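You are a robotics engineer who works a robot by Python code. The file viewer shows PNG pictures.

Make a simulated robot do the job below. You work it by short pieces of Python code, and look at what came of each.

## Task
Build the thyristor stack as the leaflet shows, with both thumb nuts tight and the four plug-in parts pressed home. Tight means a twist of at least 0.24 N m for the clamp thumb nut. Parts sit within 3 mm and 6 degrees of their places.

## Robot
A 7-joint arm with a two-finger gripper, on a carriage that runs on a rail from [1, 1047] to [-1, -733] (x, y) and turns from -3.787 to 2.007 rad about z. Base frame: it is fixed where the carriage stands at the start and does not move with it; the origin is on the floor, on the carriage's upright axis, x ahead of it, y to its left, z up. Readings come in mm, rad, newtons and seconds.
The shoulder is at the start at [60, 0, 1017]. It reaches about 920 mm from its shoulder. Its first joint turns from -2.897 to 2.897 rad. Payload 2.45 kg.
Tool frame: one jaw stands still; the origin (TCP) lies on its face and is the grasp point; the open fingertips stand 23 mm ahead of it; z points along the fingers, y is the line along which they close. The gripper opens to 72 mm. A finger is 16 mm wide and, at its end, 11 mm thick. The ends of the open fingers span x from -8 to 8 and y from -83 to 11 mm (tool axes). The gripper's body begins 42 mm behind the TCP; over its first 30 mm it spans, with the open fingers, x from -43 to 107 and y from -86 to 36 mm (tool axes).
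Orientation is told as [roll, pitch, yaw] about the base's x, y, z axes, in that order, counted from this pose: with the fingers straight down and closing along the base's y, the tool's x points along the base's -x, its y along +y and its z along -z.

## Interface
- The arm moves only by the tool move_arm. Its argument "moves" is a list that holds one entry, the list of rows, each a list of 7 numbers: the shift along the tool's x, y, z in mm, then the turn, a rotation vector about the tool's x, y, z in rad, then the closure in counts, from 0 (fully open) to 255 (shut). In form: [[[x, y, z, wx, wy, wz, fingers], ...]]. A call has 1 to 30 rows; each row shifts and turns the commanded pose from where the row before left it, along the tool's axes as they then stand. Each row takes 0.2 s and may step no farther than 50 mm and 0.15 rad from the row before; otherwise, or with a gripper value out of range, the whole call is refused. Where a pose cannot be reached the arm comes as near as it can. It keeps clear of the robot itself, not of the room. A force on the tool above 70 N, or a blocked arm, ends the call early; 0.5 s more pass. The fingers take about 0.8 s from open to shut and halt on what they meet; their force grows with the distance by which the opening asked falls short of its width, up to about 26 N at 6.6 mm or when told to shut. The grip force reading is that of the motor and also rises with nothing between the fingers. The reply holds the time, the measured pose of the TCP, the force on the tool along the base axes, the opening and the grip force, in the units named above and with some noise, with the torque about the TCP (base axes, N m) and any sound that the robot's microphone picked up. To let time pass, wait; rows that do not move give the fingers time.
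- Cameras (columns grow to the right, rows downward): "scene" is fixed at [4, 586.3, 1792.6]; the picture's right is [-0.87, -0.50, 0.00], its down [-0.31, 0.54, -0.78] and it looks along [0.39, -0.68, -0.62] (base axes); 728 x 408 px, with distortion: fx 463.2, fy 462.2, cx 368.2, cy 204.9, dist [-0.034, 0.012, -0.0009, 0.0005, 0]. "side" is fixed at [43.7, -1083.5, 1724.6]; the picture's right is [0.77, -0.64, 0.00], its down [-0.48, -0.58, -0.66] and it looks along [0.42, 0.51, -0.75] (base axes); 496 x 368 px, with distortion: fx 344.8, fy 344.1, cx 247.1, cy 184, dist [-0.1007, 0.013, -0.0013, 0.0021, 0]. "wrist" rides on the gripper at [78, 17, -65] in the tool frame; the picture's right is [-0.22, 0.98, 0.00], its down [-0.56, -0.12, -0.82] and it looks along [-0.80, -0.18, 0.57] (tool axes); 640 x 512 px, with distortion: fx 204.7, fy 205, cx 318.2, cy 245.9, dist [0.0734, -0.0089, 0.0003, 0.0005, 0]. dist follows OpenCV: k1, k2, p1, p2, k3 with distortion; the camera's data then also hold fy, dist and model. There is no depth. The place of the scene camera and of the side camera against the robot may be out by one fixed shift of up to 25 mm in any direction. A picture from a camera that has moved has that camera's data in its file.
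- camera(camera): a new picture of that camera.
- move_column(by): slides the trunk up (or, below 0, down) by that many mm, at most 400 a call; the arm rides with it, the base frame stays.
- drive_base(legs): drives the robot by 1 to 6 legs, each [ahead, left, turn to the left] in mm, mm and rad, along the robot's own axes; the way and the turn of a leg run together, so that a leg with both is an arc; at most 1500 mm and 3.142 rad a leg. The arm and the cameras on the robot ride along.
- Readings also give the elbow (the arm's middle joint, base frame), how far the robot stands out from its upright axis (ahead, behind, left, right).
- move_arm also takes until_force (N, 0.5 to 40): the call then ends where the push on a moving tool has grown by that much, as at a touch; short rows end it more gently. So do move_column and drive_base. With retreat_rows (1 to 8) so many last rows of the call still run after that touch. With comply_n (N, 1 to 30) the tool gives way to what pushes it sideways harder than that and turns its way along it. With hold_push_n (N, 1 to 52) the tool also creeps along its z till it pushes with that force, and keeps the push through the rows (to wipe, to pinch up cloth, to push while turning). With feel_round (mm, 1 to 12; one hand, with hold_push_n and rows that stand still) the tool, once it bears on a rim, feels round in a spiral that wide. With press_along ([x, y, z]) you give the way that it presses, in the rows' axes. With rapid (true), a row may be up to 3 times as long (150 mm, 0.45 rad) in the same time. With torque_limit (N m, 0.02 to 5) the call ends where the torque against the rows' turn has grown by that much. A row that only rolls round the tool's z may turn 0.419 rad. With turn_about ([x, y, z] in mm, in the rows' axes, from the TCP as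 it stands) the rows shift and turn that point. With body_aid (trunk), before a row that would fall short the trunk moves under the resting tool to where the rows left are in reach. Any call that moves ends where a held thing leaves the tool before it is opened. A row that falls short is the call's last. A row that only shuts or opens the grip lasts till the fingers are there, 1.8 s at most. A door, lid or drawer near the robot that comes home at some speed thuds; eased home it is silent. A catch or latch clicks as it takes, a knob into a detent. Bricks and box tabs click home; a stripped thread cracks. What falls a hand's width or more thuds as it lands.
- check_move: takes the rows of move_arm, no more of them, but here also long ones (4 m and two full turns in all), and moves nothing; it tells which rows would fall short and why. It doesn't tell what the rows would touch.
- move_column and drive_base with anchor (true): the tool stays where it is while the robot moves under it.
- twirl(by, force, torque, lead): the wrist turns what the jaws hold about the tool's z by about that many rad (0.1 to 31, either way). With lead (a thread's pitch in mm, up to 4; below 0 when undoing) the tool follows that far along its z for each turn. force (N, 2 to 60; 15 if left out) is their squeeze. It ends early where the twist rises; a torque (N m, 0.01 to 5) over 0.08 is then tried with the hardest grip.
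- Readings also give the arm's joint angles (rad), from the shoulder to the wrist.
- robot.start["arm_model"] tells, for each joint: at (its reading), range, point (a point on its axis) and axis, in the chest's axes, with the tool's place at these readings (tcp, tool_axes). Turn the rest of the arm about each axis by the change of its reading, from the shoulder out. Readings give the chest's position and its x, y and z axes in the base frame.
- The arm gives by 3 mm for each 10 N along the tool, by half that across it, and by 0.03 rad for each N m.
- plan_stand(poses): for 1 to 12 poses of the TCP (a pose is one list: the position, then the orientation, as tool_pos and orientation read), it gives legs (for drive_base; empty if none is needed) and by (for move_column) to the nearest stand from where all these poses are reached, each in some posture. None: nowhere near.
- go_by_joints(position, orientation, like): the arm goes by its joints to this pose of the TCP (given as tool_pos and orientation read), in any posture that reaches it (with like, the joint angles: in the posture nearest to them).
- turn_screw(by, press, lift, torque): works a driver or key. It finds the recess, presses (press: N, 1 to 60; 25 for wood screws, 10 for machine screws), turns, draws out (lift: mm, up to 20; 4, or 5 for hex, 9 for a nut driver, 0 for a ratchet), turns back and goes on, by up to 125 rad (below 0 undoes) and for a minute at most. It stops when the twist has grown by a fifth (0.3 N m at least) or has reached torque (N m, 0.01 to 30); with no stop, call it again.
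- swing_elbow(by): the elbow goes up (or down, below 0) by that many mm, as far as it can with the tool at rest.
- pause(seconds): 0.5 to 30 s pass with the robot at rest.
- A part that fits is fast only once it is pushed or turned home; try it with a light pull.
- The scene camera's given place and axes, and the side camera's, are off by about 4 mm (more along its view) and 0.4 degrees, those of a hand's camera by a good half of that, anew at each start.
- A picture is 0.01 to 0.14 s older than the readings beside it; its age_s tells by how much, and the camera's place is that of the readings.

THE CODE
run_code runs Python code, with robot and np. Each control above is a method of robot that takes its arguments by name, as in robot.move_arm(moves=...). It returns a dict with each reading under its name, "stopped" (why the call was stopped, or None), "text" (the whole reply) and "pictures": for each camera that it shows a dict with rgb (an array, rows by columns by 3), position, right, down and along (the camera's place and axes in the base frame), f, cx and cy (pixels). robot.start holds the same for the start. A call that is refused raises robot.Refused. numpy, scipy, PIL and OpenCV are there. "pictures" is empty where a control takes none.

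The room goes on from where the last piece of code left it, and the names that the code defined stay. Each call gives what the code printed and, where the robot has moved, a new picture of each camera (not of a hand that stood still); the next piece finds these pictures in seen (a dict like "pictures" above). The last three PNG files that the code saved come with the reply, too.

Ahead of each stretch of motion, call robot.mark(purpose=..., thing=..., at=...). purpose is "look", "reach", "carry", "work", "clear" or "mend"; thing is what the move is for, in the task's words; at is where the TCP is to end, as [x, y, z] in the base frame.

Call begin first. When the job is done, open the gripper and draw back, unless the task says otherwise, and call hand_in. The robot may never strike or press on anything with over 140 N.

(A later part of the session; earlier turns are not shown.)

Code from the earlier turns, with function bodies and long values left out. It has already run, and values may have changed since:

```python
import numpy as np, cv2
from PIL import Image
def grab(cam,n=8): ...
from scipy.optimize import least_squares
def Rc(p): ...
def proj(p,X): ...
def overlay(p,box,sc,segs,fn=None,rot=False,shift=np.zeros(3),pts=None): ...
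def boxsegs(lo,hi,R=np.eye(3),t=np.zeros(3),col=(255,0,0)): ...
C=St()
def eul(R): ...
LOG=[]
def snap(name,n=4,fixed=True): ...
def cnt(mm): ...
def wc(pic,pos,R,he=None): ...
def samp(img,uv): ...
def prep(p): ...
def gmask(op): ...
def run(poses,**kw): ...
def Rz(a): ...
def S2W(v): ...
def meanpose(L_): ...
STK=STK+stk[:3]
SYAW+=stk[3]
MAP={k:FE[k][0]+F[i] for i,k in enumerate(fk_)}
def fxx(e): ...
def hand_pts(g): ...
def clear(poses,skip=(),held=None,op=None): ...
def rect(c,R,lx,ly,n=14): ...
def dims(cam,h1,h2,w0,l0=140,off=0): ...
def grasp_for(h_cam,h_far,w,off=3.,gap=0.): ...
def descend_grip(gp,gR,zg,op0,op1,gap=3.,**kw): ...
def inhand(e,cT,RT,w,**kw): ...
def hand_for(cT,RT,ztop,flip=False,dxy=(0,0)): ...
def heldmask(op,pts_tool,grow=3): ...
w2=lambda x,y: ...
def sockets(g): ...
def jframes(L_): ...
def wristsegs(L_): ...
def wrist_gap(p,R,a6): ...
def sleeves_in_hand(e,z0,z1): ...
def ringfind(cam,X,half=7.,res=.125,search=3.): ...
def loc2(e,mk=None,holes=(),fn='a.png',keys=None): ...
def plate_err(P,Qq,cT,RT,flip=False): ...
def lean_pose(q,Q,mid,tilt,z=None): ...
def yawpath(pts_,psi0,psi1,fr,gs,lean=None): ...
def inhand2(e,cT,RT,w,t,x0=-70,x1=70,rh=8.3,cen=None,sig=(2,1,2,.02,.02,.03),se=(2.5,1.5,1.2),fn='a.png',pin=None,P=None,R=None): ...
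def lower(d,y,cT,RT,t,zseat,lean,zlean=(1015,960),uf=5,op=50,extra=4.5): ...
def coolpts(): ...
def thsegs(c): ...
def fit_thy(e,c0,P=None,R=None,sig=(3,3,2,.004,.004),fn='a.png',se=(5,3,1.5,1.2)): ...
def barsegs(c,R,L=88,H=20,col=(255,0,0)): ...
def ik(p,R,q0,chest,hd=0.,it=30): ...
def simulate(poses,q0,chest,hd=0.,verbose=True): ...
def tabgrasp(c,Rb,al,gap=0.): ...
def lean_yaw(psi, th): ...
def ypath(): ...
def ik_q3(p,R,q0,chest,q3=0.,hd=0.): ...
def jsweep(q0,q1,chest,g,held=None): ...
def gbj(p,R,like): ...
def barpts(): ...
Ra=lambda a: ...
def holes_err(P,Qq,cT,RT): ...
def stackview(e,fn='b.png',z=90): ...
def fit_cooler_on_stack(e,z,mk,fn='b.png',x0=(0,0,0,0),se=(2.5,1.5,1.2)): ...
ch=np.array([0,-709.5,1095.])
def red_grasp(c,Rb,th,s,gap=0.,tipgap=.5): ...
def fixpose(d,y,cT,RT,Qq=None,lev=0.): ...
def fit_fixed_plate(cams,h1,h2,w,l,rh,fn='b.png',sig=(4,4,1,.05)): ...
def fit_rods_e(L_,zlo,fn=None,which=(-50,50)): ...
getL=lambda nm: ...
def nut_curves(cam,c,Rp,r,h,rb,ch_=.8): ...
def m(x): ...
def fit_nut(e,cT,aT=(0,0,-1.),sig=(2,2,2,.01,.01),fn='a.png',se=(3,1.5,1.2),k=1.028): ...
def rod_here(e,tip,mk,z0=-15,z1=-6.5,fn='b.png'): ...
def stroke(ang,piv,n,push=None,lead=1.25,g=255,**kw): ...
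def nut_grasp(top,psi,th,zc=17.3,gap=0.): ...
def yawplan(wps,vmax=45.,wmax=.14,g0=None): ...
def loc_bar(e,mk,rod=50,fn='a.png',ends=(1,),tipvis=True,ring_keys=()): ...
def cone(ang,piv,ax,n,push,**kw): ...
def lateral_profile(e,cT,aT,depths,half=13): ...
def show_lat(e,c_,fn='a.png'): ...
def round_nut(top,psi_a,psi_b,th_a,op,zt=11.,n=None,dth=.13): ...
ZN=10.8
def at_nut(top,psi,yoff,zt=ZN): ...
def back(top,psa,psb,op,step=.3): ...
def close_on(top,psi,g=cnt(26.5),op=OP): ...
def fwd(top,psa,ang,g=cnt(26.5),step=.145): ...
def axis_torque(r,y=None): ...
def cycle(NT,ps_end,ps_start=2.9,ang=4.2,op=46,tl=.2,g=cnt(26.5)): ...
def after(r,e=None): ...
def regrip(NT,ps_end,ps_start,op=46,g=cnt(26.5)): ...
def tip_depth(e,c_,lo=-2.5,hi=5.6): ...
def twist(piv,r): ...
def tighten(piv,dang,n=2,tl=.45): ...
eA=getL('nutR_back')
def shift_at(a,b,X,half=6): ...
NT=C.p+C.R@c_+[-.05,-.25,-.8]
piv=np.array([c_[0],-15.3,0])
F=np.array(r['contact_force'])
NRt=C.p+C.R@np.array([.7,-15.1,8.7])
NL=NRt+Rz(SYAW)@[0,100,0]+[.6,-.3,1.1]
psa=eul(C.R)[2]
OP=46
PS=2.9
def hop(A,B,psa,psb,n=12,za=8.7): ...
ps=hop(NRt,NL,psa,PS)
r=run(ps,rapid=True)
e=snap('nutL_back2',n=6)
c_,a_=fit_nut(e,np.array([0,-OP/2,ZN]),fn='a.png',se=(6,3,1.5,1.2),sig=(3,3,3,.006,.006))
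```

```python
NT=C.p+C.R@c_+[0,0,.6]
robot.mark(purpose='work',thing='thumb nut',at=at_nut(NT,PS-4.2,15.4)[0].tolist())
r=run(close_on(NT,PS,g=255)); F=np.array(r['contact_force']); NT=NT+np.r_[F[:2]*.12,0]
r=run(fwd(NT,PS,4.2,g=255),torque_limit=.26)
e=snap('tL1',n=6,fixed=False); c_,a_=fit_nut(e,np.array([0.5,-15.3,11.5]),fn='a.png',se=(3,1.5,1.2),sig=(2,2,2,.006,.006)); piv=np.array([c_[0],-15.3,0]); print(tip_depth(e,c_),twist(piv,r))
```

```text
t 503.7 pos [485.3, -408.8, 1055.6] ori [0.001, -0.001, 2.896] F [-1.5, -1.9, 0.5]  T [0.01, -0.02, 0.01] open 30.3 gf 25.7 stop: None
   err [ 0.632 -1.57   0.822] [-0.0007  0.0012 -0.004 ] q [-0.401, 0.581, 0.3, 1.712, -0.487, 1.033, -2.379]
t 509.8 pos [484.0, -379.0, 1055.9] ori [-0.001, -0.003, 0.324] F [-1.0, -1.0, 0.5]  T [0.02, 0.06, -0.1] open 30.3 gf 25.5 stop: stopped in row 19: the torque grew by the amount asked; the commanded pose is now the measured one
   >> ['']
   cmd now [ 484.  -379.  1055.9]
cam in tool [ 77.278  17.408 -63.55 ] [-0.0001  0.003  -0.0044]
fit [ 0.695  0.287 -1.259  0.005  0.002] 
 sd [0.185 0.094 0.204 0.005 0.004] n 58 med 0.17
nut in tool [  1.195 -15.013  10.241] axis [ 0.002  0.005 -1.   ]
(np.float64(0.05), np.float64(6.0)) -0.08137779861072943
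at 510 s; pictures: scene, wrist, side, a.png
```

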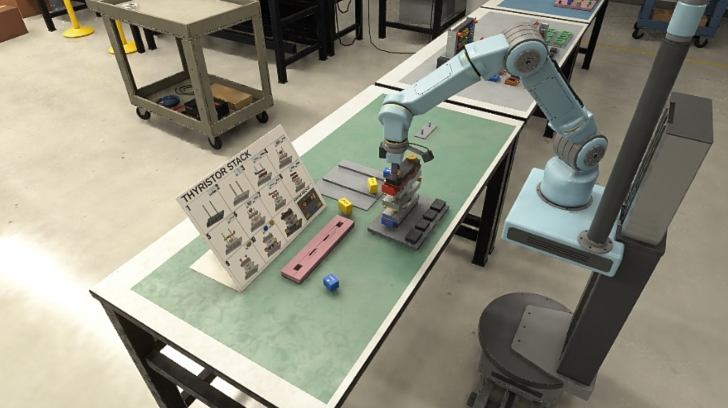

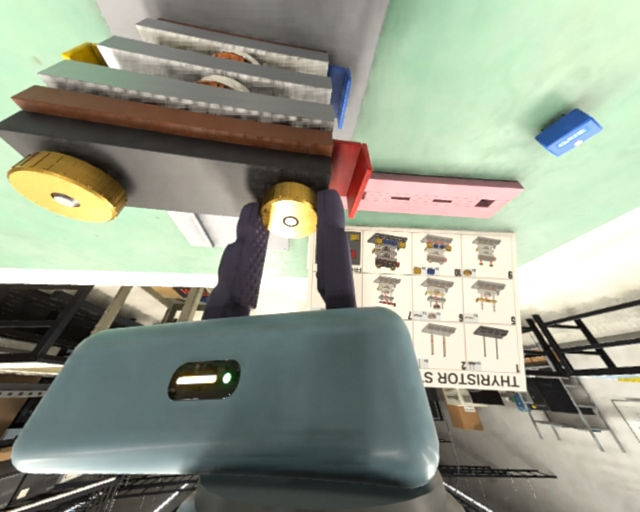

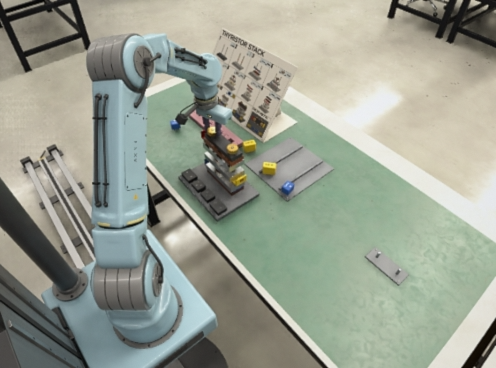

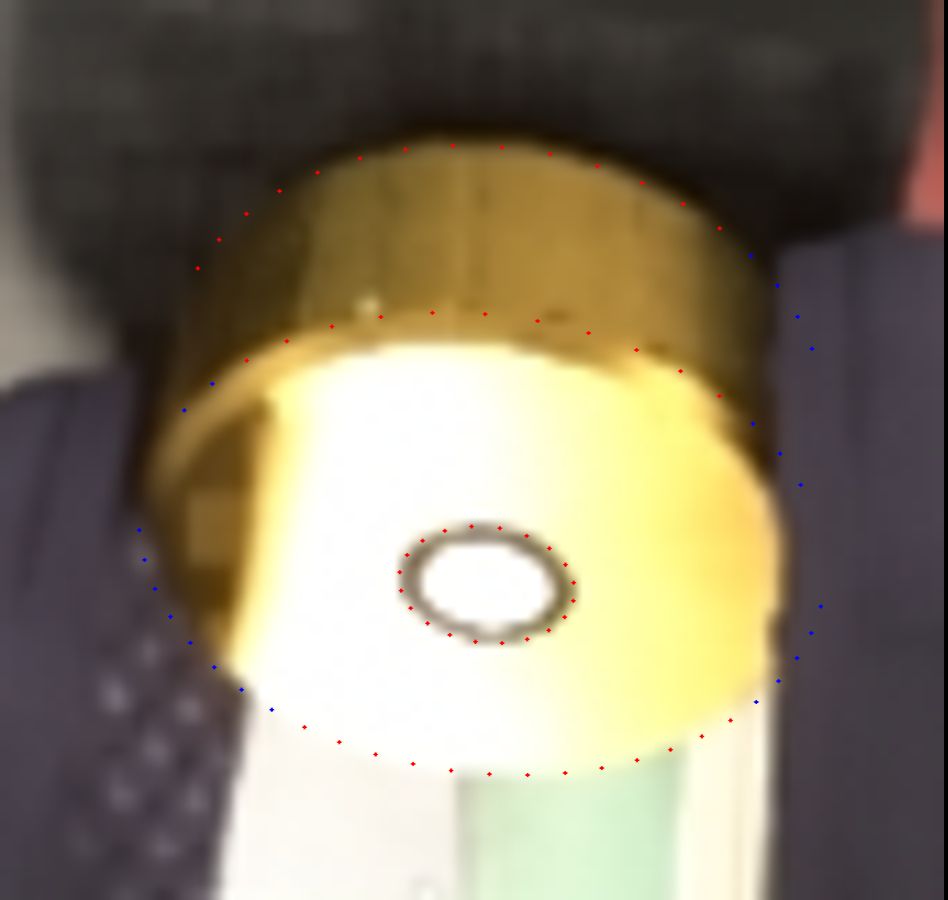

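```python
for i in range(7):
    r,t_=tighten(piv,.24,n=2)
    if r['stopped'] or t_>.335: break
e=snap('tL2',n=6); c_,a_=fit_nut(e,np.array([piv[0],-15.3,11.]),fn='a.png',se=(3,1.5,1.2),sig=(2,2,2,.006,.006)); print(tip_depth(e,c_))
```

```text
t 511.2 pos [488.5, -378.8, 1056.0] ori [0.001, -0.002, 0.088] F [-0.6, -1.5, -1.5] [0.09, -0.33, 0.11] T [-0.01, 0.02, 0.11] open 30.3 gf 26.1 stop: None
   err [ 0.855 -0.262  0.148] [0.0019 0.0012 0.004 ] q [-0.932, 0.641, -0.419, 1.635, 0.012, 1.089, 0.023]
   twist 0.109
t 512.1 pos [491.4, -378.1, 1054.9] ori [0.001, 0.001, -0.148] F [-1.1, 0.7, 0.8] [0.12, 0.74, 0.62] T [-0.05, 0.03, 0.24] open 30.3 gf 26.6 stop: None
   err [ 0.104  0.856 -0.904] [0.0026 0.0037 0.008 ] q [-0.963, 0.658, -0.48, 1.623, 0.052, 1.11, 0.211]
   twist 0.241
t 513.0 pos [494.0, -379.5, 1055.4] ori [0.0, 0.0, -0.384] F [-1.3, 1.9, 0.8] [0.01, 2.44, -0.08] T [0.0, -0.03, 0.25] open 30.3 gf 25.8 stop: None
   err [-0.742  0.73  -0.356] [0.0021 0.0024 0.012 ] q [-0.993, 0.675, -0.541, 1.614, 0.094, 1.131, 0.398]
   twist 0.267
t 513.9 pos [496.9, -382.0, 1055.3] ori [-0.001, 0.002, -0.624] F [0.3, 2.7, -0.5] [0.31, 2.38, 0.54] T [0.0, 0.01, 0.25] open 30.3 gf 25.6 stop: None
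   err [-0.887  0.286 -0.408] [0.0029 0.004  0.012 ] q [-1.023, 0.693, -0.602, 1.609, 0.138, 1.152, 0.586]
   twist 0.27
t 514.8 pos [500.2, -384.9, 1056.0] ori [0.002, 0.0, -0.869] F [0.4, 4.1, 0.9] [1.85, 4.38, 0.09] T [0.09, -0.07, 0.24] open 30.3 gf 26.0 stop: None
   err [-0.056  0.107  0.34 ] [ 0.0042 -0.0004  0.007 ] q [-1.063, 0.717, -0.686, 1.609, 0.195, 1.178, 0.764]
   twist 0.278
t 515.7 pos [501.1, -387.6, 1055.2] ori [0.001, -0.003, -1.108] F [1.7, 3.7, 0.4] [1.52, 3.91, 0.1] T [0.07, -0.02, 0.26] open 30.3 gf 25.7 stop: None
   err [-0.908  0.637 -0.412] [ 0.0009 -0.0018  0.008 ] q [-1.094, 0.737, -0.752, 1.611, 0.237, 1.201, 0.951]
   twist 0.307
t 516.6 pos [504.1, -393.7, 1055.6] ori [-0.002, -0.002, -1.35] F [4.1, 0.5, 0.3] [4.07, 1.53, 0.3] T [0.05, -0.1, 0.22] open 31.1 gf 25.7 stop: None
   err [ 1.159 -1.909  0.036] [0.0008 0.0012 0.006 ] q [-1.124, 0.759, -0.819, 1.613, 0.278, 1.23, 1.136]
   twist 0.234
cam in tool [ 80.236  17.6   -65.796] [-0.0008  0.0003 -0.0023]
fit [ 1.134 -0.326  0.094  0.003 -0.002] 
 sd [0.168 0.089 0.194 0.005 0.004] n 61 med 0.17
nut in tool [  2.329 -15.626  11.094] axis [-0.002  0.003 -1.   ]
(np.float64(-0.3), np.float64(4.2))
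at 517 s; pictures: scene, wrist, side, a.png
```

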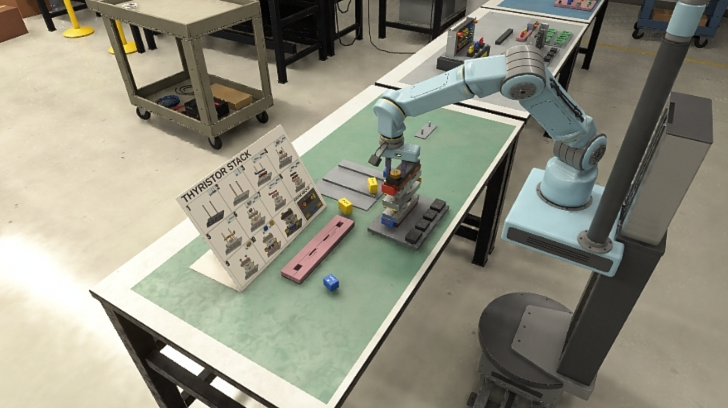

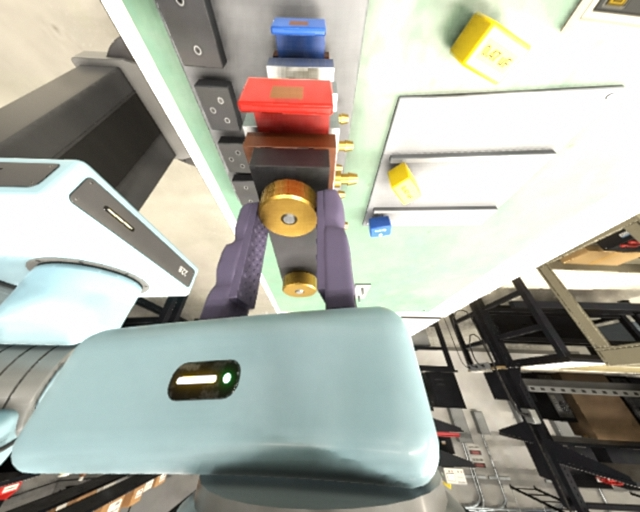

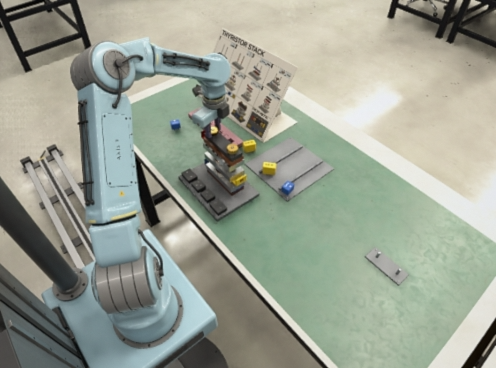

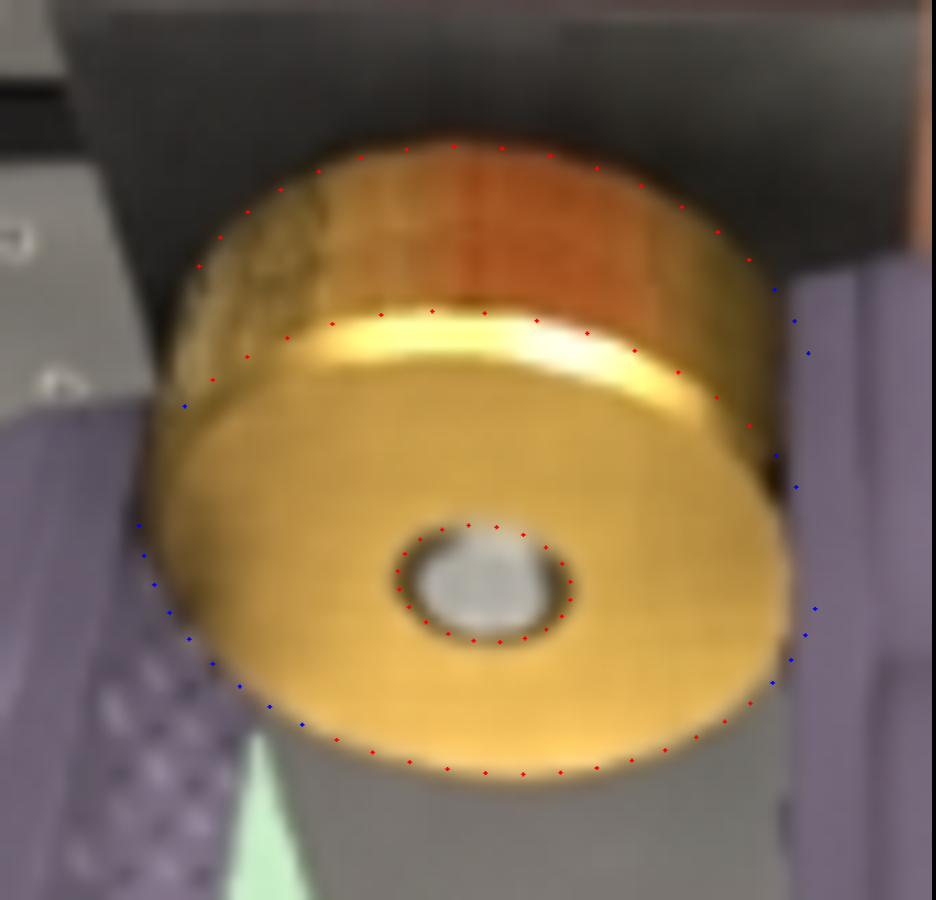

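```python
NT=C.p+C.R@c_+[.6,.2,0]; psa=eul(C.R)[2]
r=regrip(NT,psa,1.35,g=255)
e=snap('tL3',n=6,fixed=False); c_,a_=fit_nut(e,np.array([0,-15.3,11.]),fn=None,se=(3,1.5,1.2),sig=(2,2,2,.006,.006)); piv=np.array([c_[0],-r['opening']/2,0])
ims=[np.array(Image.fromarray(e['w']['rgb']).crop((255,175,325,245)).resize((420,420),Image.LANCZOS))]
for i in range(5):
    r,t_=tighten(piv,.22,n=2); piv[1]=-r['opening']/2
    ims.append(np.array(Image.fromarray(grab('wrist',6)['rgb']).crop((255,175,325,245)).resize((420,420),Image.LANCZOS)))
    if r['stopped'] or t_>.34: break
while len(ims)<6: ims.append(0*ims[0])
Image.fromarray(np.vstack([np.hstack(ims[:3]),np.hstack(ims[3:])])).save('b.png')
```

```text
t 520.6 pos [474.9, -388.8, 1054.0] ori [0.007, -0.002, 1.36] F [3.2, 1.6, 0.4]  T [0.03, 0.02, 0.04] open 30.6 gf 25.9 stop: None
   err [ 2.348  0.465 -1.279] [0.0035 0.0064 0.01  ] q [-0.686, 0.569, -0.051, 1.707, -0.229, 1.014, -1.011]
cam in tool [ 77.262  18.06  -66.23 ] [ 0.0005  0.002  -0.0005]
fit [ 1.592  0.061 -1.206  0.003  0.007] 
 sd [0.174 0.094 0.193 0.005 0.004] n 57 med 0.12
nut in tool [  1.592 -15.239   9.794] axis [ 0.007  0.003 -1.   ]
t 522.2 pos [474.4, -385.9, 1054.7] ori [0.001, 0.0, 1.135] F [3.7, -1.2, -0.6] [3.78, -0.01, -0.14] T [0.0, -0.09, 0.12] open 31.4 gf 25.6 stop: None
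   err [ 0.426  0.301 -0.535] [0.0004 0.0009 0.005 ] q [-0.73, 0.576, -0.106, 1.695, -0.197, 1.023, -0.815]
   twist 0.09
t 523.0 pos [477.2, -384.2, 1054.4] ori [-0.002, -0.002, 0.92] F [2.1, -1.4, -0.5] [2.07, -1.31, -0.23] T [-0.02, -0.06, 0.3] open 30.2 gf 25.3 stop: None
   err [ 1.124 -0.753 -0.791] [ 0.0004 -0.0028  0.01  ] q [-0.768, 0.585, -0.161, 1.684, -0.162, 1.028, -0.632]
   twist 0.293
t 523.9 pos [479.1, -381.1, 1055.0] ori [0.001, -0.002, 0.696] F [0.9, 0.4, 0.5] [0.78, -0.46, 0.05] T [0.03, 0.01, 0.21] open 31.2 gf 25.6 stop: None
   err [ 0.463  0.212 -0.147] [ 0.002  -0.0009  0.006 ] q [-0.826, 0.6, -0.244, 1.672, -0.103, 1.038, -0.457]
   twist 0.204
t 524.8 pos [481.2, -379.8, 1054.4] ori [0.0, -0.001, 0.472] F [1.6, -0.5, -0.2] [-0.07, -0.92, 0.09] T [-0.03, -0.06, -0.03] open 30.4 gf 25.4 stop: None
   err [-0.493 -0.072 -0.703] [ 0.0005 -0.0009  0.002 ] q [-0.859, 0.613, -0.298, 1.658, -0.065, 1.054, -0.274]
   twist -0.024
t 526.1 pos [485.0, -377.2, 1054.4] ori [-0.001, 0.003, 0.26] F [-3.2, 0.9, 1.0] [-2.29, 1.14, -0.02] T [-0.04, 0.05, 0.24] open 30.9 gf 25.8 stop: None
   err [ 0.06   1.679 -0.659] [-0.0017  0.0027  0.01  ] q [-0.888, 0.628, -0.351, 1.641, -0.033, 1.079, -0.105]
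   twist 0.272
at 526 s; pictures: scene, wrist, side, b.png
```

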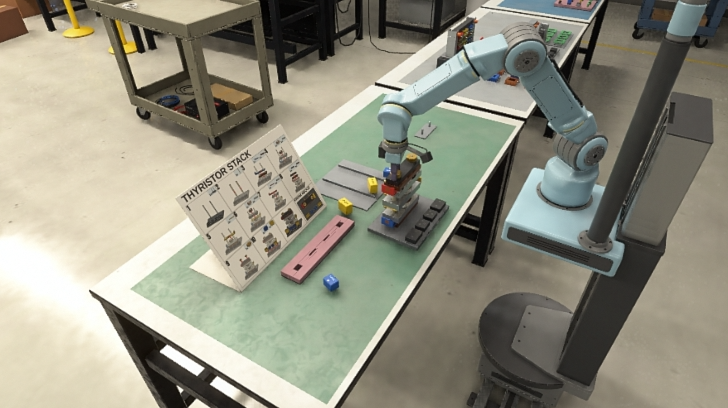

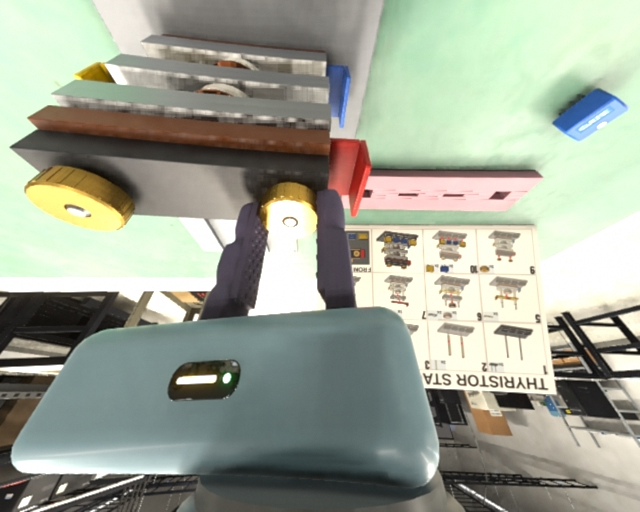

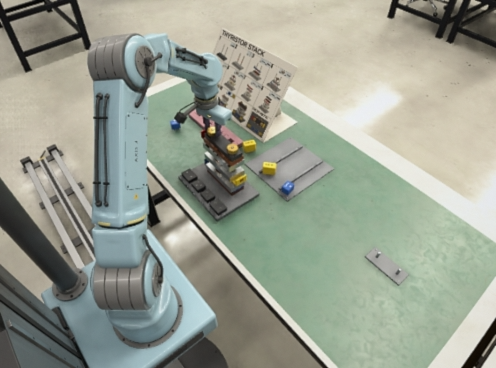

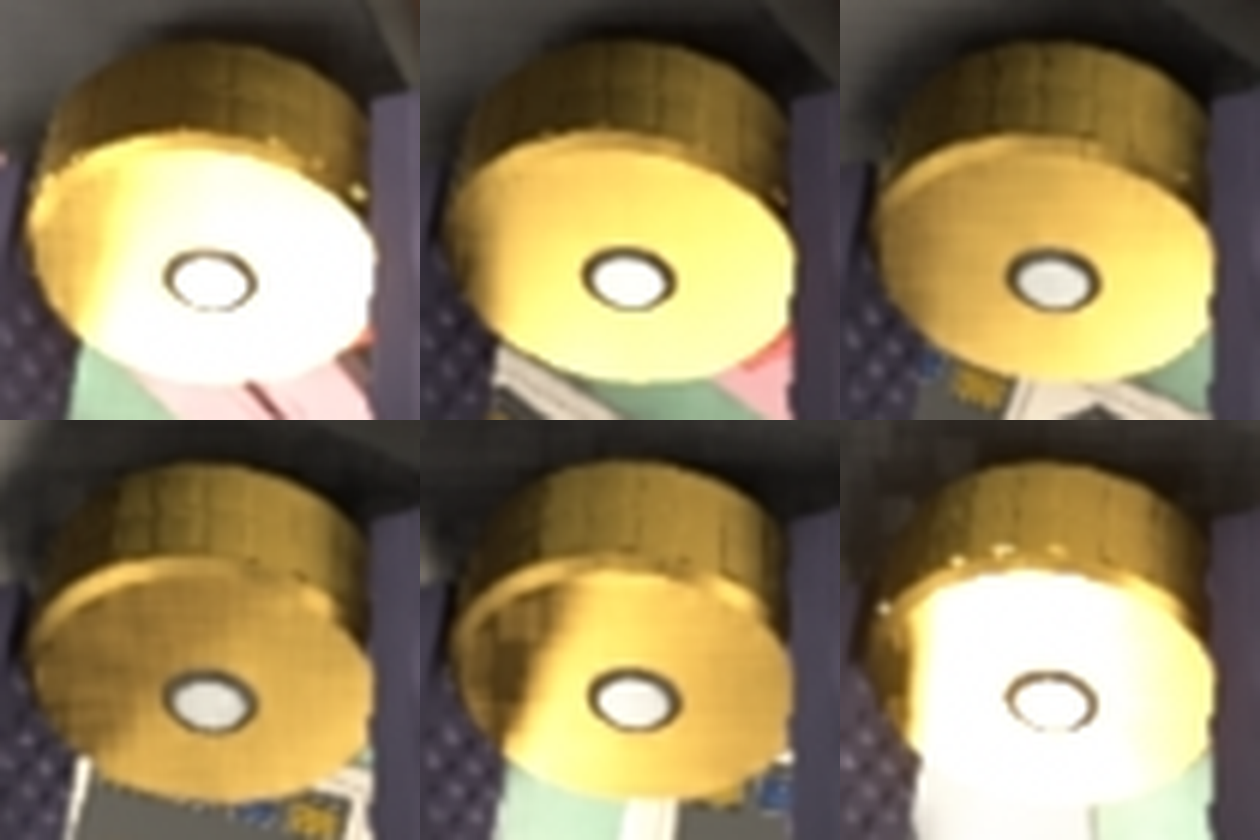

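```python
e=snap('tL4',n=6,fixed=False); c_,a_=fit_nut(e,np.array([1.5,-15.3,10.]),fn=None,se=(3,1.5,1.2),sig=(2,2,2,.006,.006))
NLt=C.p+C.R@c_+[-.3,.15,0]; NRt=NLt+Rz(SYAW)@[0,-100,0]+[-.3,0,-.4]; psa=eul(C.R)[2]; PS=1.75
ps=hop(NLt,NRt,psa,PS,n=9,za=c_[2]); clear(ps); simulate(ps,C.last['joint angles'],ch)
robot.mark(purpose='reach',thing='thumb nut',at=ps[-1][0].tolist())
r=run(ps,rapid=True)
e=snap('nutR_back2',n=6); c_,a_=fit_nut(e,np.array([0,-OP/2,ZN]),fn='a.png',se=(6,3,1.5,1.2),sig=(3,3,3,.006,.006)); print(tip_depth(e,c_))
```

```text
cam in tool [ 78.43   15.47  -64.681] [ 0.      0.0028 -0.0031]
fit [-0.434  0.019  0.147 -0.001  0.006] 
 sd [0.185 0.096 0.208 0.005 0.004] n 50 med 0.14
nut in tool [  1.066 -15.281  10.147] axis [ 0.006 -0.001 -1.   ]
clear: [(('fixed', 'rod'), 9.8), (('moving', 'rod'), 18.9), (('body', 'rod'), 51.4), (('box', 'rod'), 58.6), (('flange', 'rod'), 86.0)]
q end [-0.489  0.434 -0.007  1.955 -0.226  0.877 -1.501] min [-0.906  0.406 -0.354  1.629 -0.226  0.877 -1.501] max [-0.489  0.626 -0.007  1.955 -0.033  1.124 -0.084] err 0.0001 arm-rod 129.4 end 130.6
t 529.4 pos [462.7, -497.4, 1055.7] ori [0.002, -0.001, 1.755] F [-0.1, 0.1, -0.4]  T [0.0, 0.02, -0.01] open 46.1 gf 0.0 stop: None
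   err [-0.024  0.484  0.388] [0.0006 0.0021 0.005 ] q [-0.483, 0.436, -0.007, 1.955, -0.227, 0.878, -1.506]
cam in tool [ 76.034  16.444 -64.843] [-0.0005  0.0027 -0.0022]
fit [ 1.479 -1.646  0.436  0.003  0.004] 
 sd [0.169 0.1   0.188 0.004 0.004] n 68 med 0.11
nut in tool [  1.479 -24.646  11.236] axis [ 0.004  0.003 -1.   ]
(np.float64(5.6), np.float64(2.1))
at 529 s; pictures: scene, wrist, side, a.png
```

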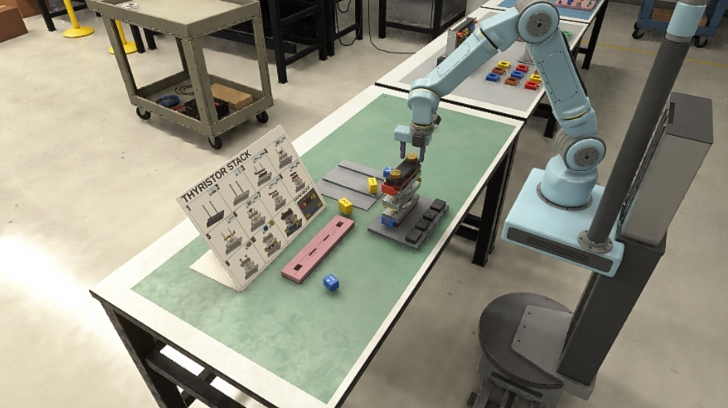

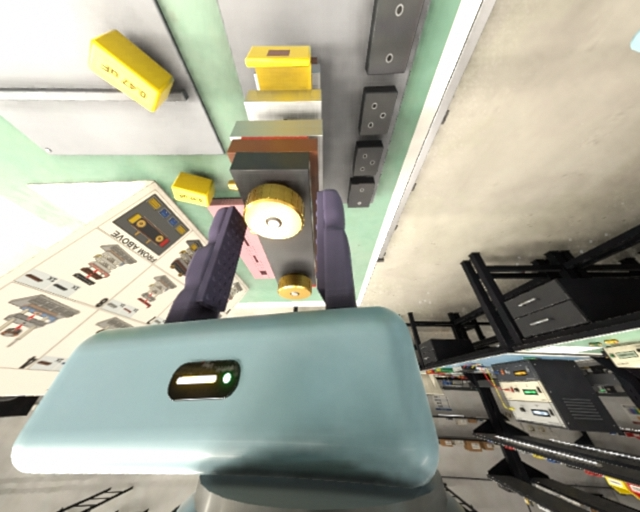

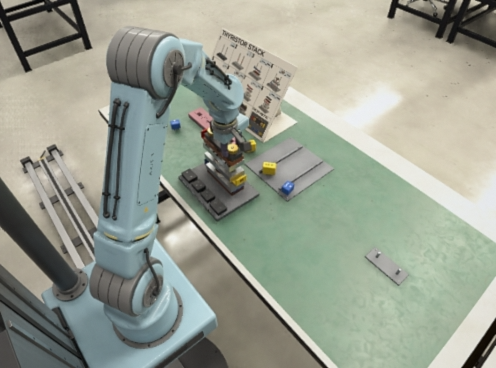

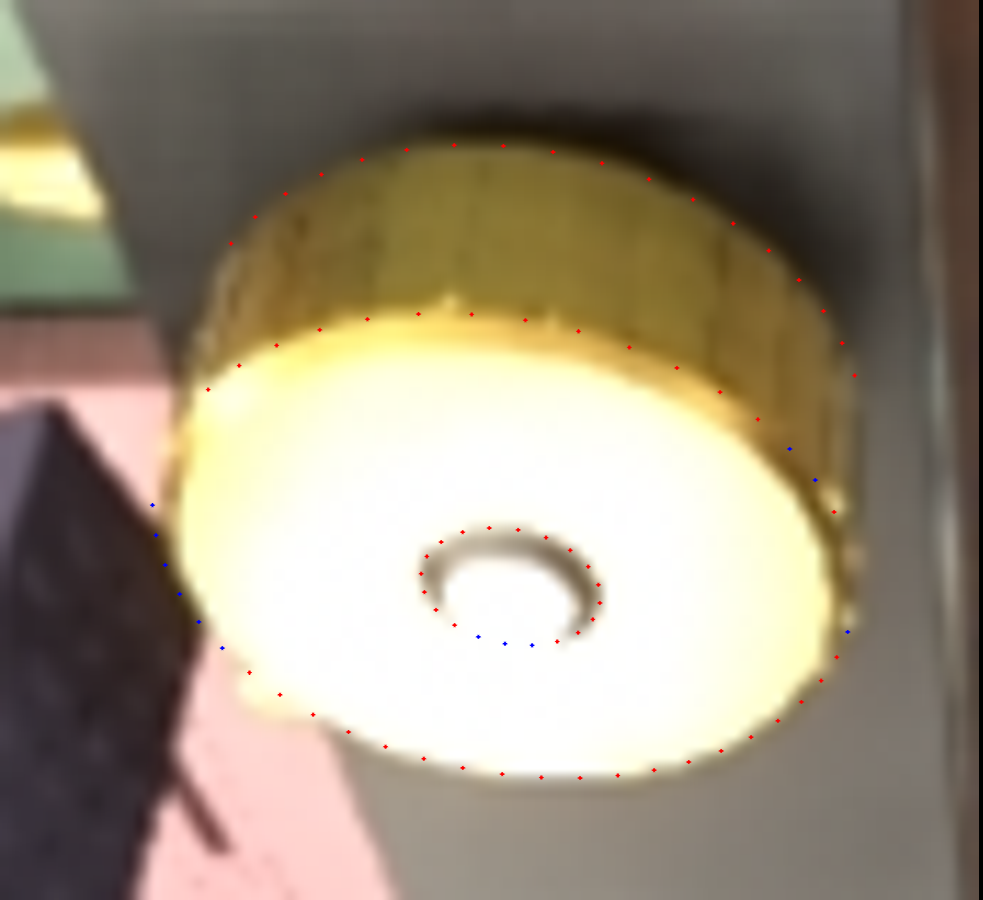

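```python
NT=C.p+C.R@c_
robot.mark(purpose='work',thing='thumb nut',at=at_nut(NT,PS-.5,15.4)[0].tolist())
r=run(close_on(NT,PS,g=255)); piv=np.array([0,-15.3,0])
for i in range(5):
    r,t_=tighten(piv,.13,n=1)
    if r['stopped'] or t_>.31: break
```

```text
t 530.7 pos [471.8, -495.7, 1054.2] ori [0.004, -0.001, 1.755] F [-0.4, 0.8, 1.2]  T [-0.01, 0.01, 0.02] open 30.6 gf 25.8 stop: None
   err [-0.187  2.009 -0.675] [0.0003 0.0041 0.005 ] q [-0.473, 0.454, -0.005, 1.925, -0.23, 0.894, -1.522]
t 531.8 pos [471.4, -495.3, 1054.9] ori [0.006, 0.0, 1.628] F [-3.0, -1.1, 0.1] [-2.35, -1.12, 0.18] T [-0.01, 0.01, 0.18] open 30.9 gf 25.2 stop: None
   err [-0.361  0.434  0.051] [-0.0003  0.006   0.008 ] q [-0.499, 0.456, -0.033, 1.923, -0.213, 0.895, -1.408]
   twist 0.195
t 532.5 pos [471.5, -493.8, 1054.9] ori [0.008, 0.0, 1.497] F [-4.6, -0.2, -0.2] [-4.23, -0.79, 0.47] T [-0.01, 0.01, 0.18] open 31.2 gf 26.2 stop: None
   err [-0.292 -0.053  0.077] [0.0006 0.008  0.007 ] q [-0.524, 0.457, -0.063, 1.918, -0.194, 0.901, -1.295]
   twist 0.197
t 533.2 pos [470.4, -491.3, 1055.0] ori [0.003, -0.002, 1.366] F [-3.1, -1.4, 0.3] [-2.96, -1.08, 0.57] T [0.0, -0.01, 0.05] open 30.8 gf 25.5 stop: None
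   err [-1.681  0.48   0.203] [0.0026 0.0025 0.006 ] q [-0.55, 0.459, -0.093, 1.918, -0.171, 0.897, -1.178]
   twist 0.075
t 533.9 pos [472.1, -490.1, 1055.1] ori [0.005, 0.001, 1.243] F [-2.6, -1.6, 0.4] [-3.04, -1.66, 0.39] T [-0.05, 0.0, 0.28] open 30.4 gf 25.7 stop: None
   err [-0.522 -0.232  0.329] [0.0007 0.0051 0.013 ] q [-0.574, 0.463, -0.122, 1.913, -0.155, 0.902, -1.07]
   twist 0.319
at 534 s; pictures: scene, wrist, side
```

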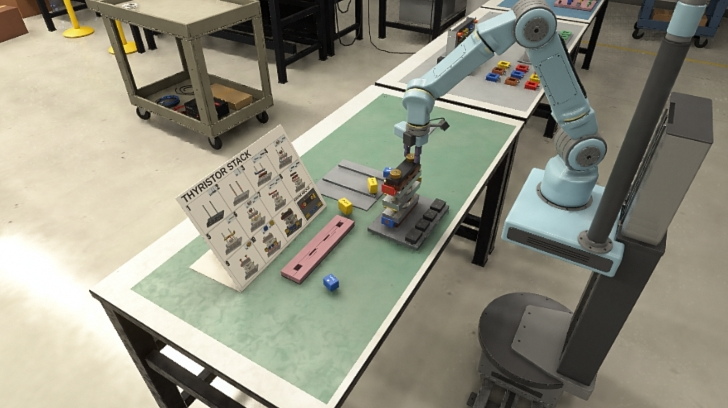

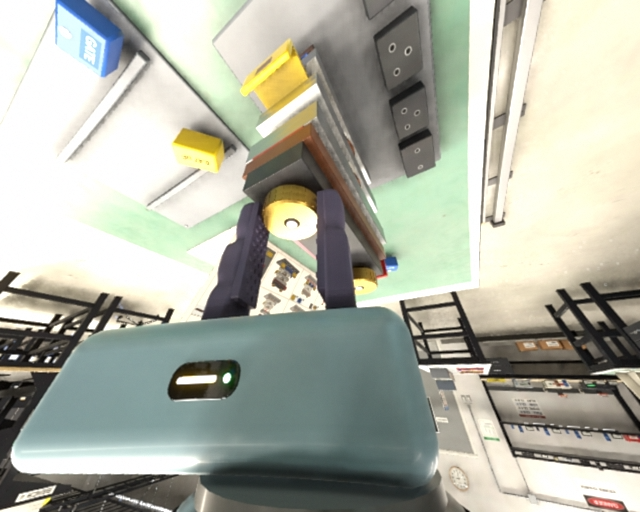

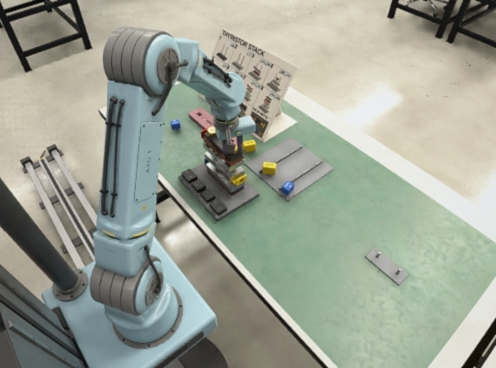

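```python
e=snap('nutR_checked',n=6)
PL={'yA':np.array([649,-373,875.]),'yB':np.array([627,-506,880.]),'bA':np.array([511,-85,868.]),'bB':np.array([617,-606,873.])}
def wcam_of(L_):
    if 'cam' in L_: return L_['cam']
    p_,R_=meanpose(L_); return wc(L_['w'],p_+[-.4,.8,.3],R_)
best={}
for k,X in PL.items():
    c=[]
    for i,L_ in enumerate(LOG):
        if 'r' not in L_ or L_['w']['rgb'].shape[:2]!=(512,640): continue
        cam=wcam_of(L_); cc=(X-cam['position'])@Rc(cam).T
        if cc[2]<=0 or np.hypot(cc[0],cc[1])>1.6*cc[2]: continue
        u=proj(cam,X)[0]
        if u.min()<25 or u[0]>615 or u[1]>300: continue
        if gmask(L_['r']['opening'])[int(u[1]),int(u[0])]==0: continue
        px=L_['w']['rgb'][int(u[1])-2:int(u[1])+3,int(u[0])-2:int(u[0])+3].reshape(-1,3).mean(0)
        good=(px[0]-px[2]>70) if k[0]=='y' else (px[2]-px[0]>50)
        if good and i>20: c.append((np.linalg.norm(cc),i,L_['name']))
    c.sort(); best[k]=c; print(k,[(round(a),n) for a,i,n in c[:14]])
rows=[]
for k,X in PL.items():
    row=[]
    for a,i,n in best[k][:6]:
        cam=wcam_of(LOG[i]); u=proj(cam,X)[0]; h=int(45*230/a*1.1)
        im=Image.fromarray(cam['rgb']).crop((int(u[0])-h,int(u[1])-h,int(u[0])+h,int(u[1])+h)).resize((300,300),Image.LANCZOS).rotate(180); row.append(np.array(im))
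    while len(row)<6: row.append(np.zeros((300,300,3),np.uint8))
    rows.append(np.hstack(row))
Image.fromarray(np.vstack(rows)).save('a.png')
```

```text
cam in tool [ 77.906  18.64  -65.13 ] [0.0012 0.001  0.    ]
yA [(291, 'tL2'), (294, 'nut_f'), (294, 'nut_f'), (294, 'nutL_f1'), (295, 'nut_f'), (310, 'overthy2'), (318, 'seat_red'), (324, 'nut2_touch'), (328, 'nut2_over'), (330, 'mid_red'), (332, 'tL3'), (336, 'seat_clamp'), (340, 'nut2_down'), (343, 'mouththy1')]
yB [(250, 'thy2seat'), (254, 'overthy2'), (263, 'c3_seat'), (282, 'nut_f'), (284, 'nut_f'), (284, 'nut_f'), (286, 'nut_f'), (286, 'nutR_stop'), (286, 'nut_f'), (300, 'nutR_back2'), (313, 'tR2'), (314, 'nutR_checked'), (317, 'nut1_touch'), (324, 'overcool2')]
bA [(309, 'precool1'), (401, 'tL4'), (406, 'tL1'), (446, 'nutL_back2'), (448, 'nutL_back'), (457, 'tL3'), (465, 'nut2_upright'), (478, 'nut2_over'), (537, 'tR2'), (540, 'nutR_back'), (541, 'nutR_checked')]
bB [(254, 'pre_ins2'), (299, 'tR1'), (299, 'tR1f'), (310, 'nut1_s1'), (316, 'tR0'), (331, 'nut_f'), (333, 'nut_f'), (334, 'nut_f'), (334, 'nut_f'), (334, 'nutR_stop'), (335, 'nut_f'), (350, 'tR3'), (377, 'nut2_t1'), (401, 'tL2')]
at 534 s; pictures: a.png
```

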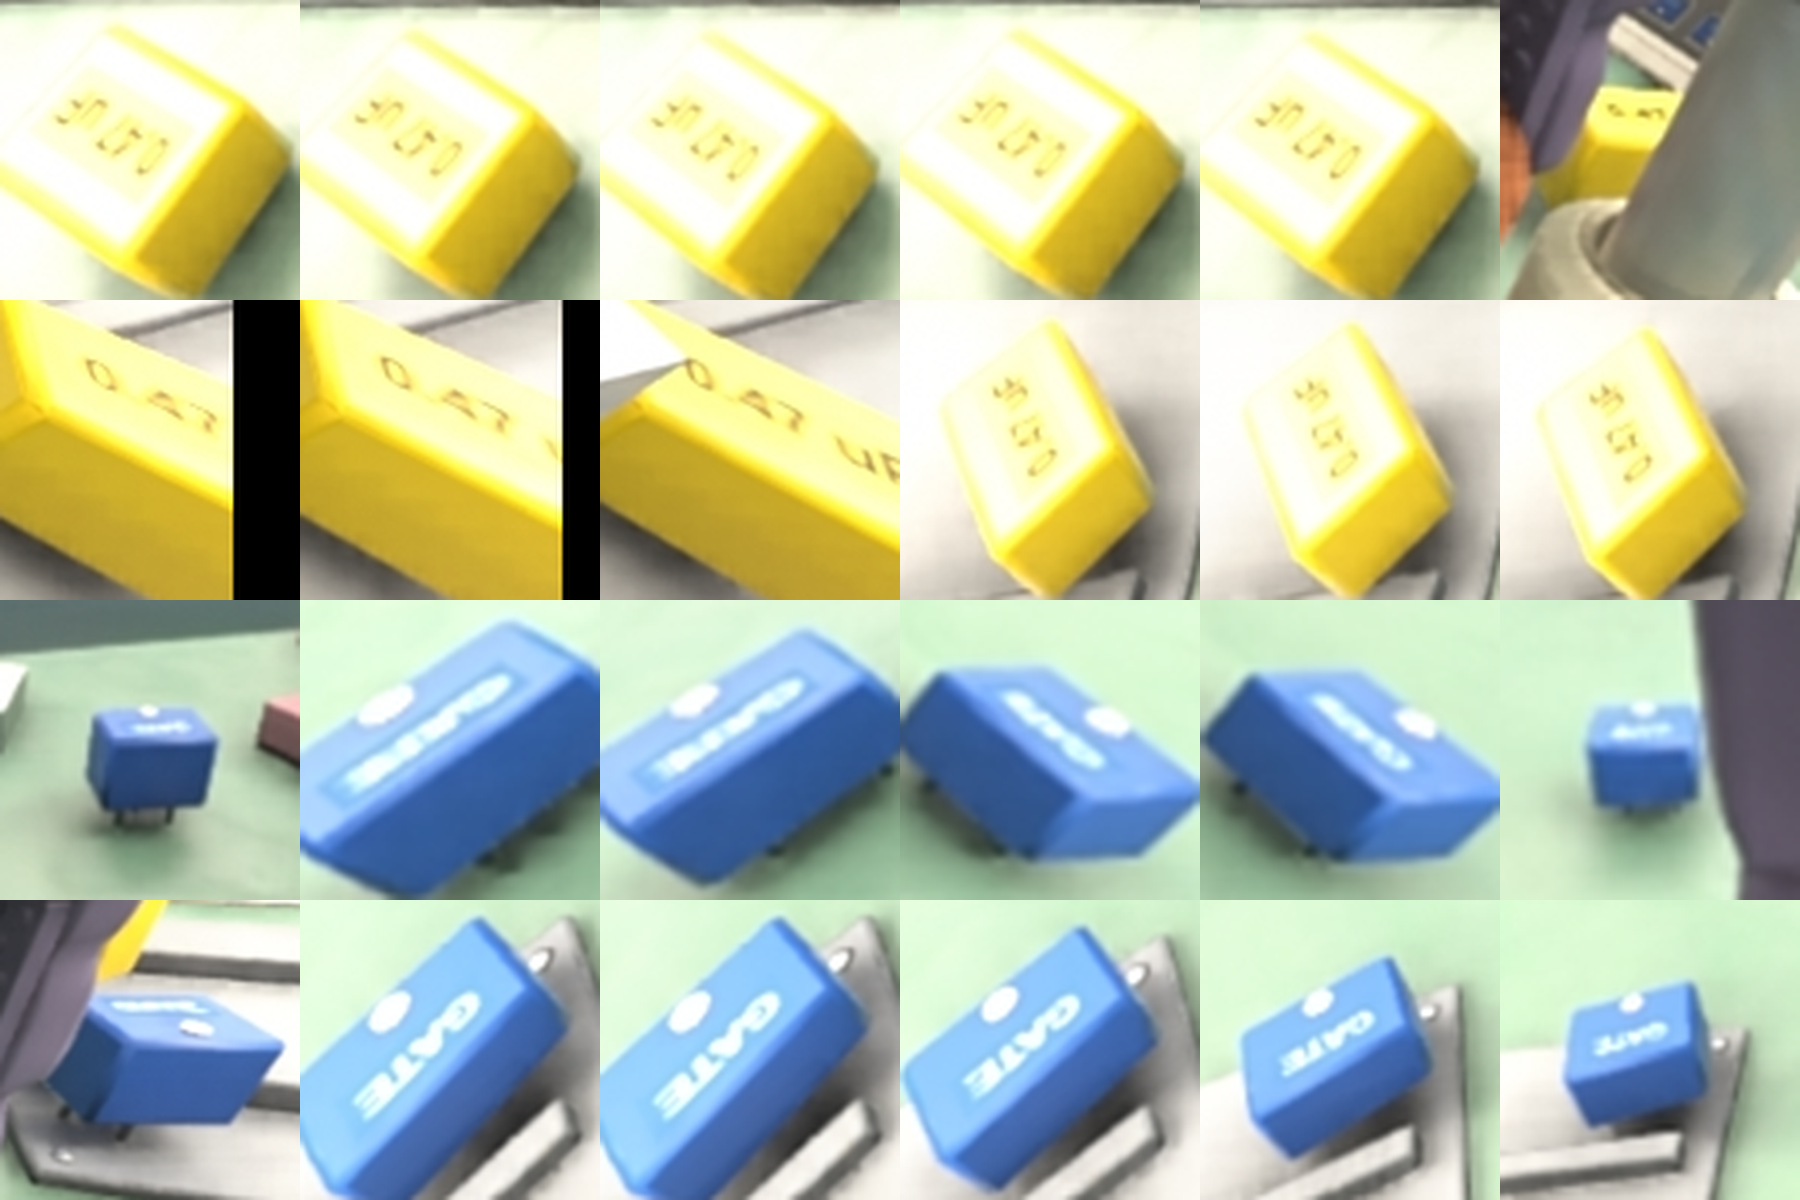

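```python
import itertools
def box_verts(L,W,H,ch_=1.2):
    V=[]
    for sx,sy,z,sz in itertools.product((1,-1),(1,-1),(0,),(1,-1)):
        zz=0 if sz>0 else -H
        V+=[(sx*L/2,sy*(W/2-ch_),zz-sz*ch_),(sx*(L/2-ch_),sy*W/2,zz-sz*ch_),(sx*(L/2-ch_),sy*(W/2-ch_),zz)]
    return np.array(V)
def colour_contour(cam,u,kind,half):
    x0,y0=max(0,int(u[0])-half),max(0,int(u[1])-half); im=cam['rgb'][y0:int(u[1])+half,x0:int(u[0])+half].astype(np.float32); S=4
    im=cv2.resize(im,None,fx=S,fy=S,interpolation=cv2.INTER_CUBIC)
    sc=(np.minimum(im[...,0],im[...,1])-im[...,2]) if kind=='y' else (im[...,2]-im[...,0])
    m=(sc>(75 if kind=='y' else 32)).astype(np.uint8); n,lab,st,cen=cv2.connectedComponentsWithStats(m)
    k=1+np.argmax(st[1:,4]); pts=np.argwhere(lab==k)[:,::-1].astype(np.int32); hull=cv2.convexHull(pts)[:,0].astype(float)
    out=[]
    for a,b in zip(hull,np.roll(hull,-1,0)):
        nn=max(1,int(np.linalg.norm(b-a)/5)); out+=[a+(b-a)*t for t in np.arange(nn)/nn]
    return (np.array(out)+.5)/S-.5+[x0,y0]
def poly_dist(P2,Q):
    h=cv2.convexHull(P2.astype(np.float32),returnPoints=False)[:,0]; A=P2[h]; B=np.roll(A,-1,0); d=B-A; n=np.stack([d[:,1],-d[:,0]],1); n/=np.maximum(np.linalg.norm(n,axis=1),1e-9)[:,None]
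    if ((A.mean(0)-A)*n).sum(1).mean()>0: n=-n
    return ((Q[:,None]-A[None])*n[None]).sum(-1).max(1)
def fit_plug(k,views,dims0,yaws=np.arange(0,np.pi,np.pi/6)):
    X=PL[k]; obs=[]
    for cam in views:
        u=proj(cam,X)[0]; half=int(np.abs(proj(cam,X+np.array(list(itertools.product((-30,30),(-30,30),(-22,22)))))-u).max()); obs.append((cam,colour_contour(cam,u,k[0],half)))
    def f(x): V=box_verts(*x[4:7])@Rz(x[3]).T+x[:3]; return np.concatenate([poly_dist(proj(c,V),q)/np.sqrt(len(q)/40) for c,q in obs]+[(x[4:7]-dims0)/4])
    o=min((least_squares(f,np.r_[X+[0,0,13],a,dims0],loss='soft_l1',f_scale=.5) for a in yaws),key=lambda o:o.cost); x=o.x
    print(k,np.round(x,2),'cost',round(o.cost,1)); row=[]
    for c,q in obs:
        u=q.mean(0); h=int(np.abs(q-u).max()+5); row.append(cv2.resize(overlay(c,(int(u[0])-h,int(u[1])-h,int(u[0])+h,int(u[1])+h),max(2,300//(2*h)),boxsegs((-x[4]/2,-x[5]/2,-x[6]),(x[4]/2,x[5]/2,0),Rz(x[3]),x[:3])),(300,300)))
    while len(row)<6: row.append(np.zeros((300,300,3),np.uint8))
    return x,np.hstack(row[:6])
V_=lambda *n:[wcam_of(getL(a)) for a in n]
sA,dA=fxx(getL('pre_nut2'))
PF={}; rows=[]
for k,vs,dm in (('yA',V_('tL2','nut2_touch','nutR_back2','nut1_open')+[sA],(44,26,32)),('yB',V_('nutR_stop','nutR_back2','nutR_checked','tL2','nut2_t1')+[sA],(44,26,32)),('bA',V_('precool1','tL4','nutL_back2','nutR_back')+[sA,dA],(35,28,26)),('bB',V_('tR1','nutR_stop','tL2','nut2_t1','tR0'),(35,28,26))):
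    PF[k],im=fit_plug(k,vs,np.array(dm,float)); rows.append(im)
Image.fromarray(np.vstack(rows)).save('a.png')
```

```text
yA [ 650.77 -372.92  884.67   -0.38   42.54   26.45   33.67] cost 57.4
yB [ 627.98 -506.62  890.18    2.29   42.64   25.71   32.08] cost 154.6
bA [511.79 -85.93 877.07   2.74  36.06  27.72  26.34] cost 24.5
bB [ 619.16 -606.78  884.35    0.21   35.92   27.2    27.65] cost 17.8
at 534 s; pictures: a.png
```

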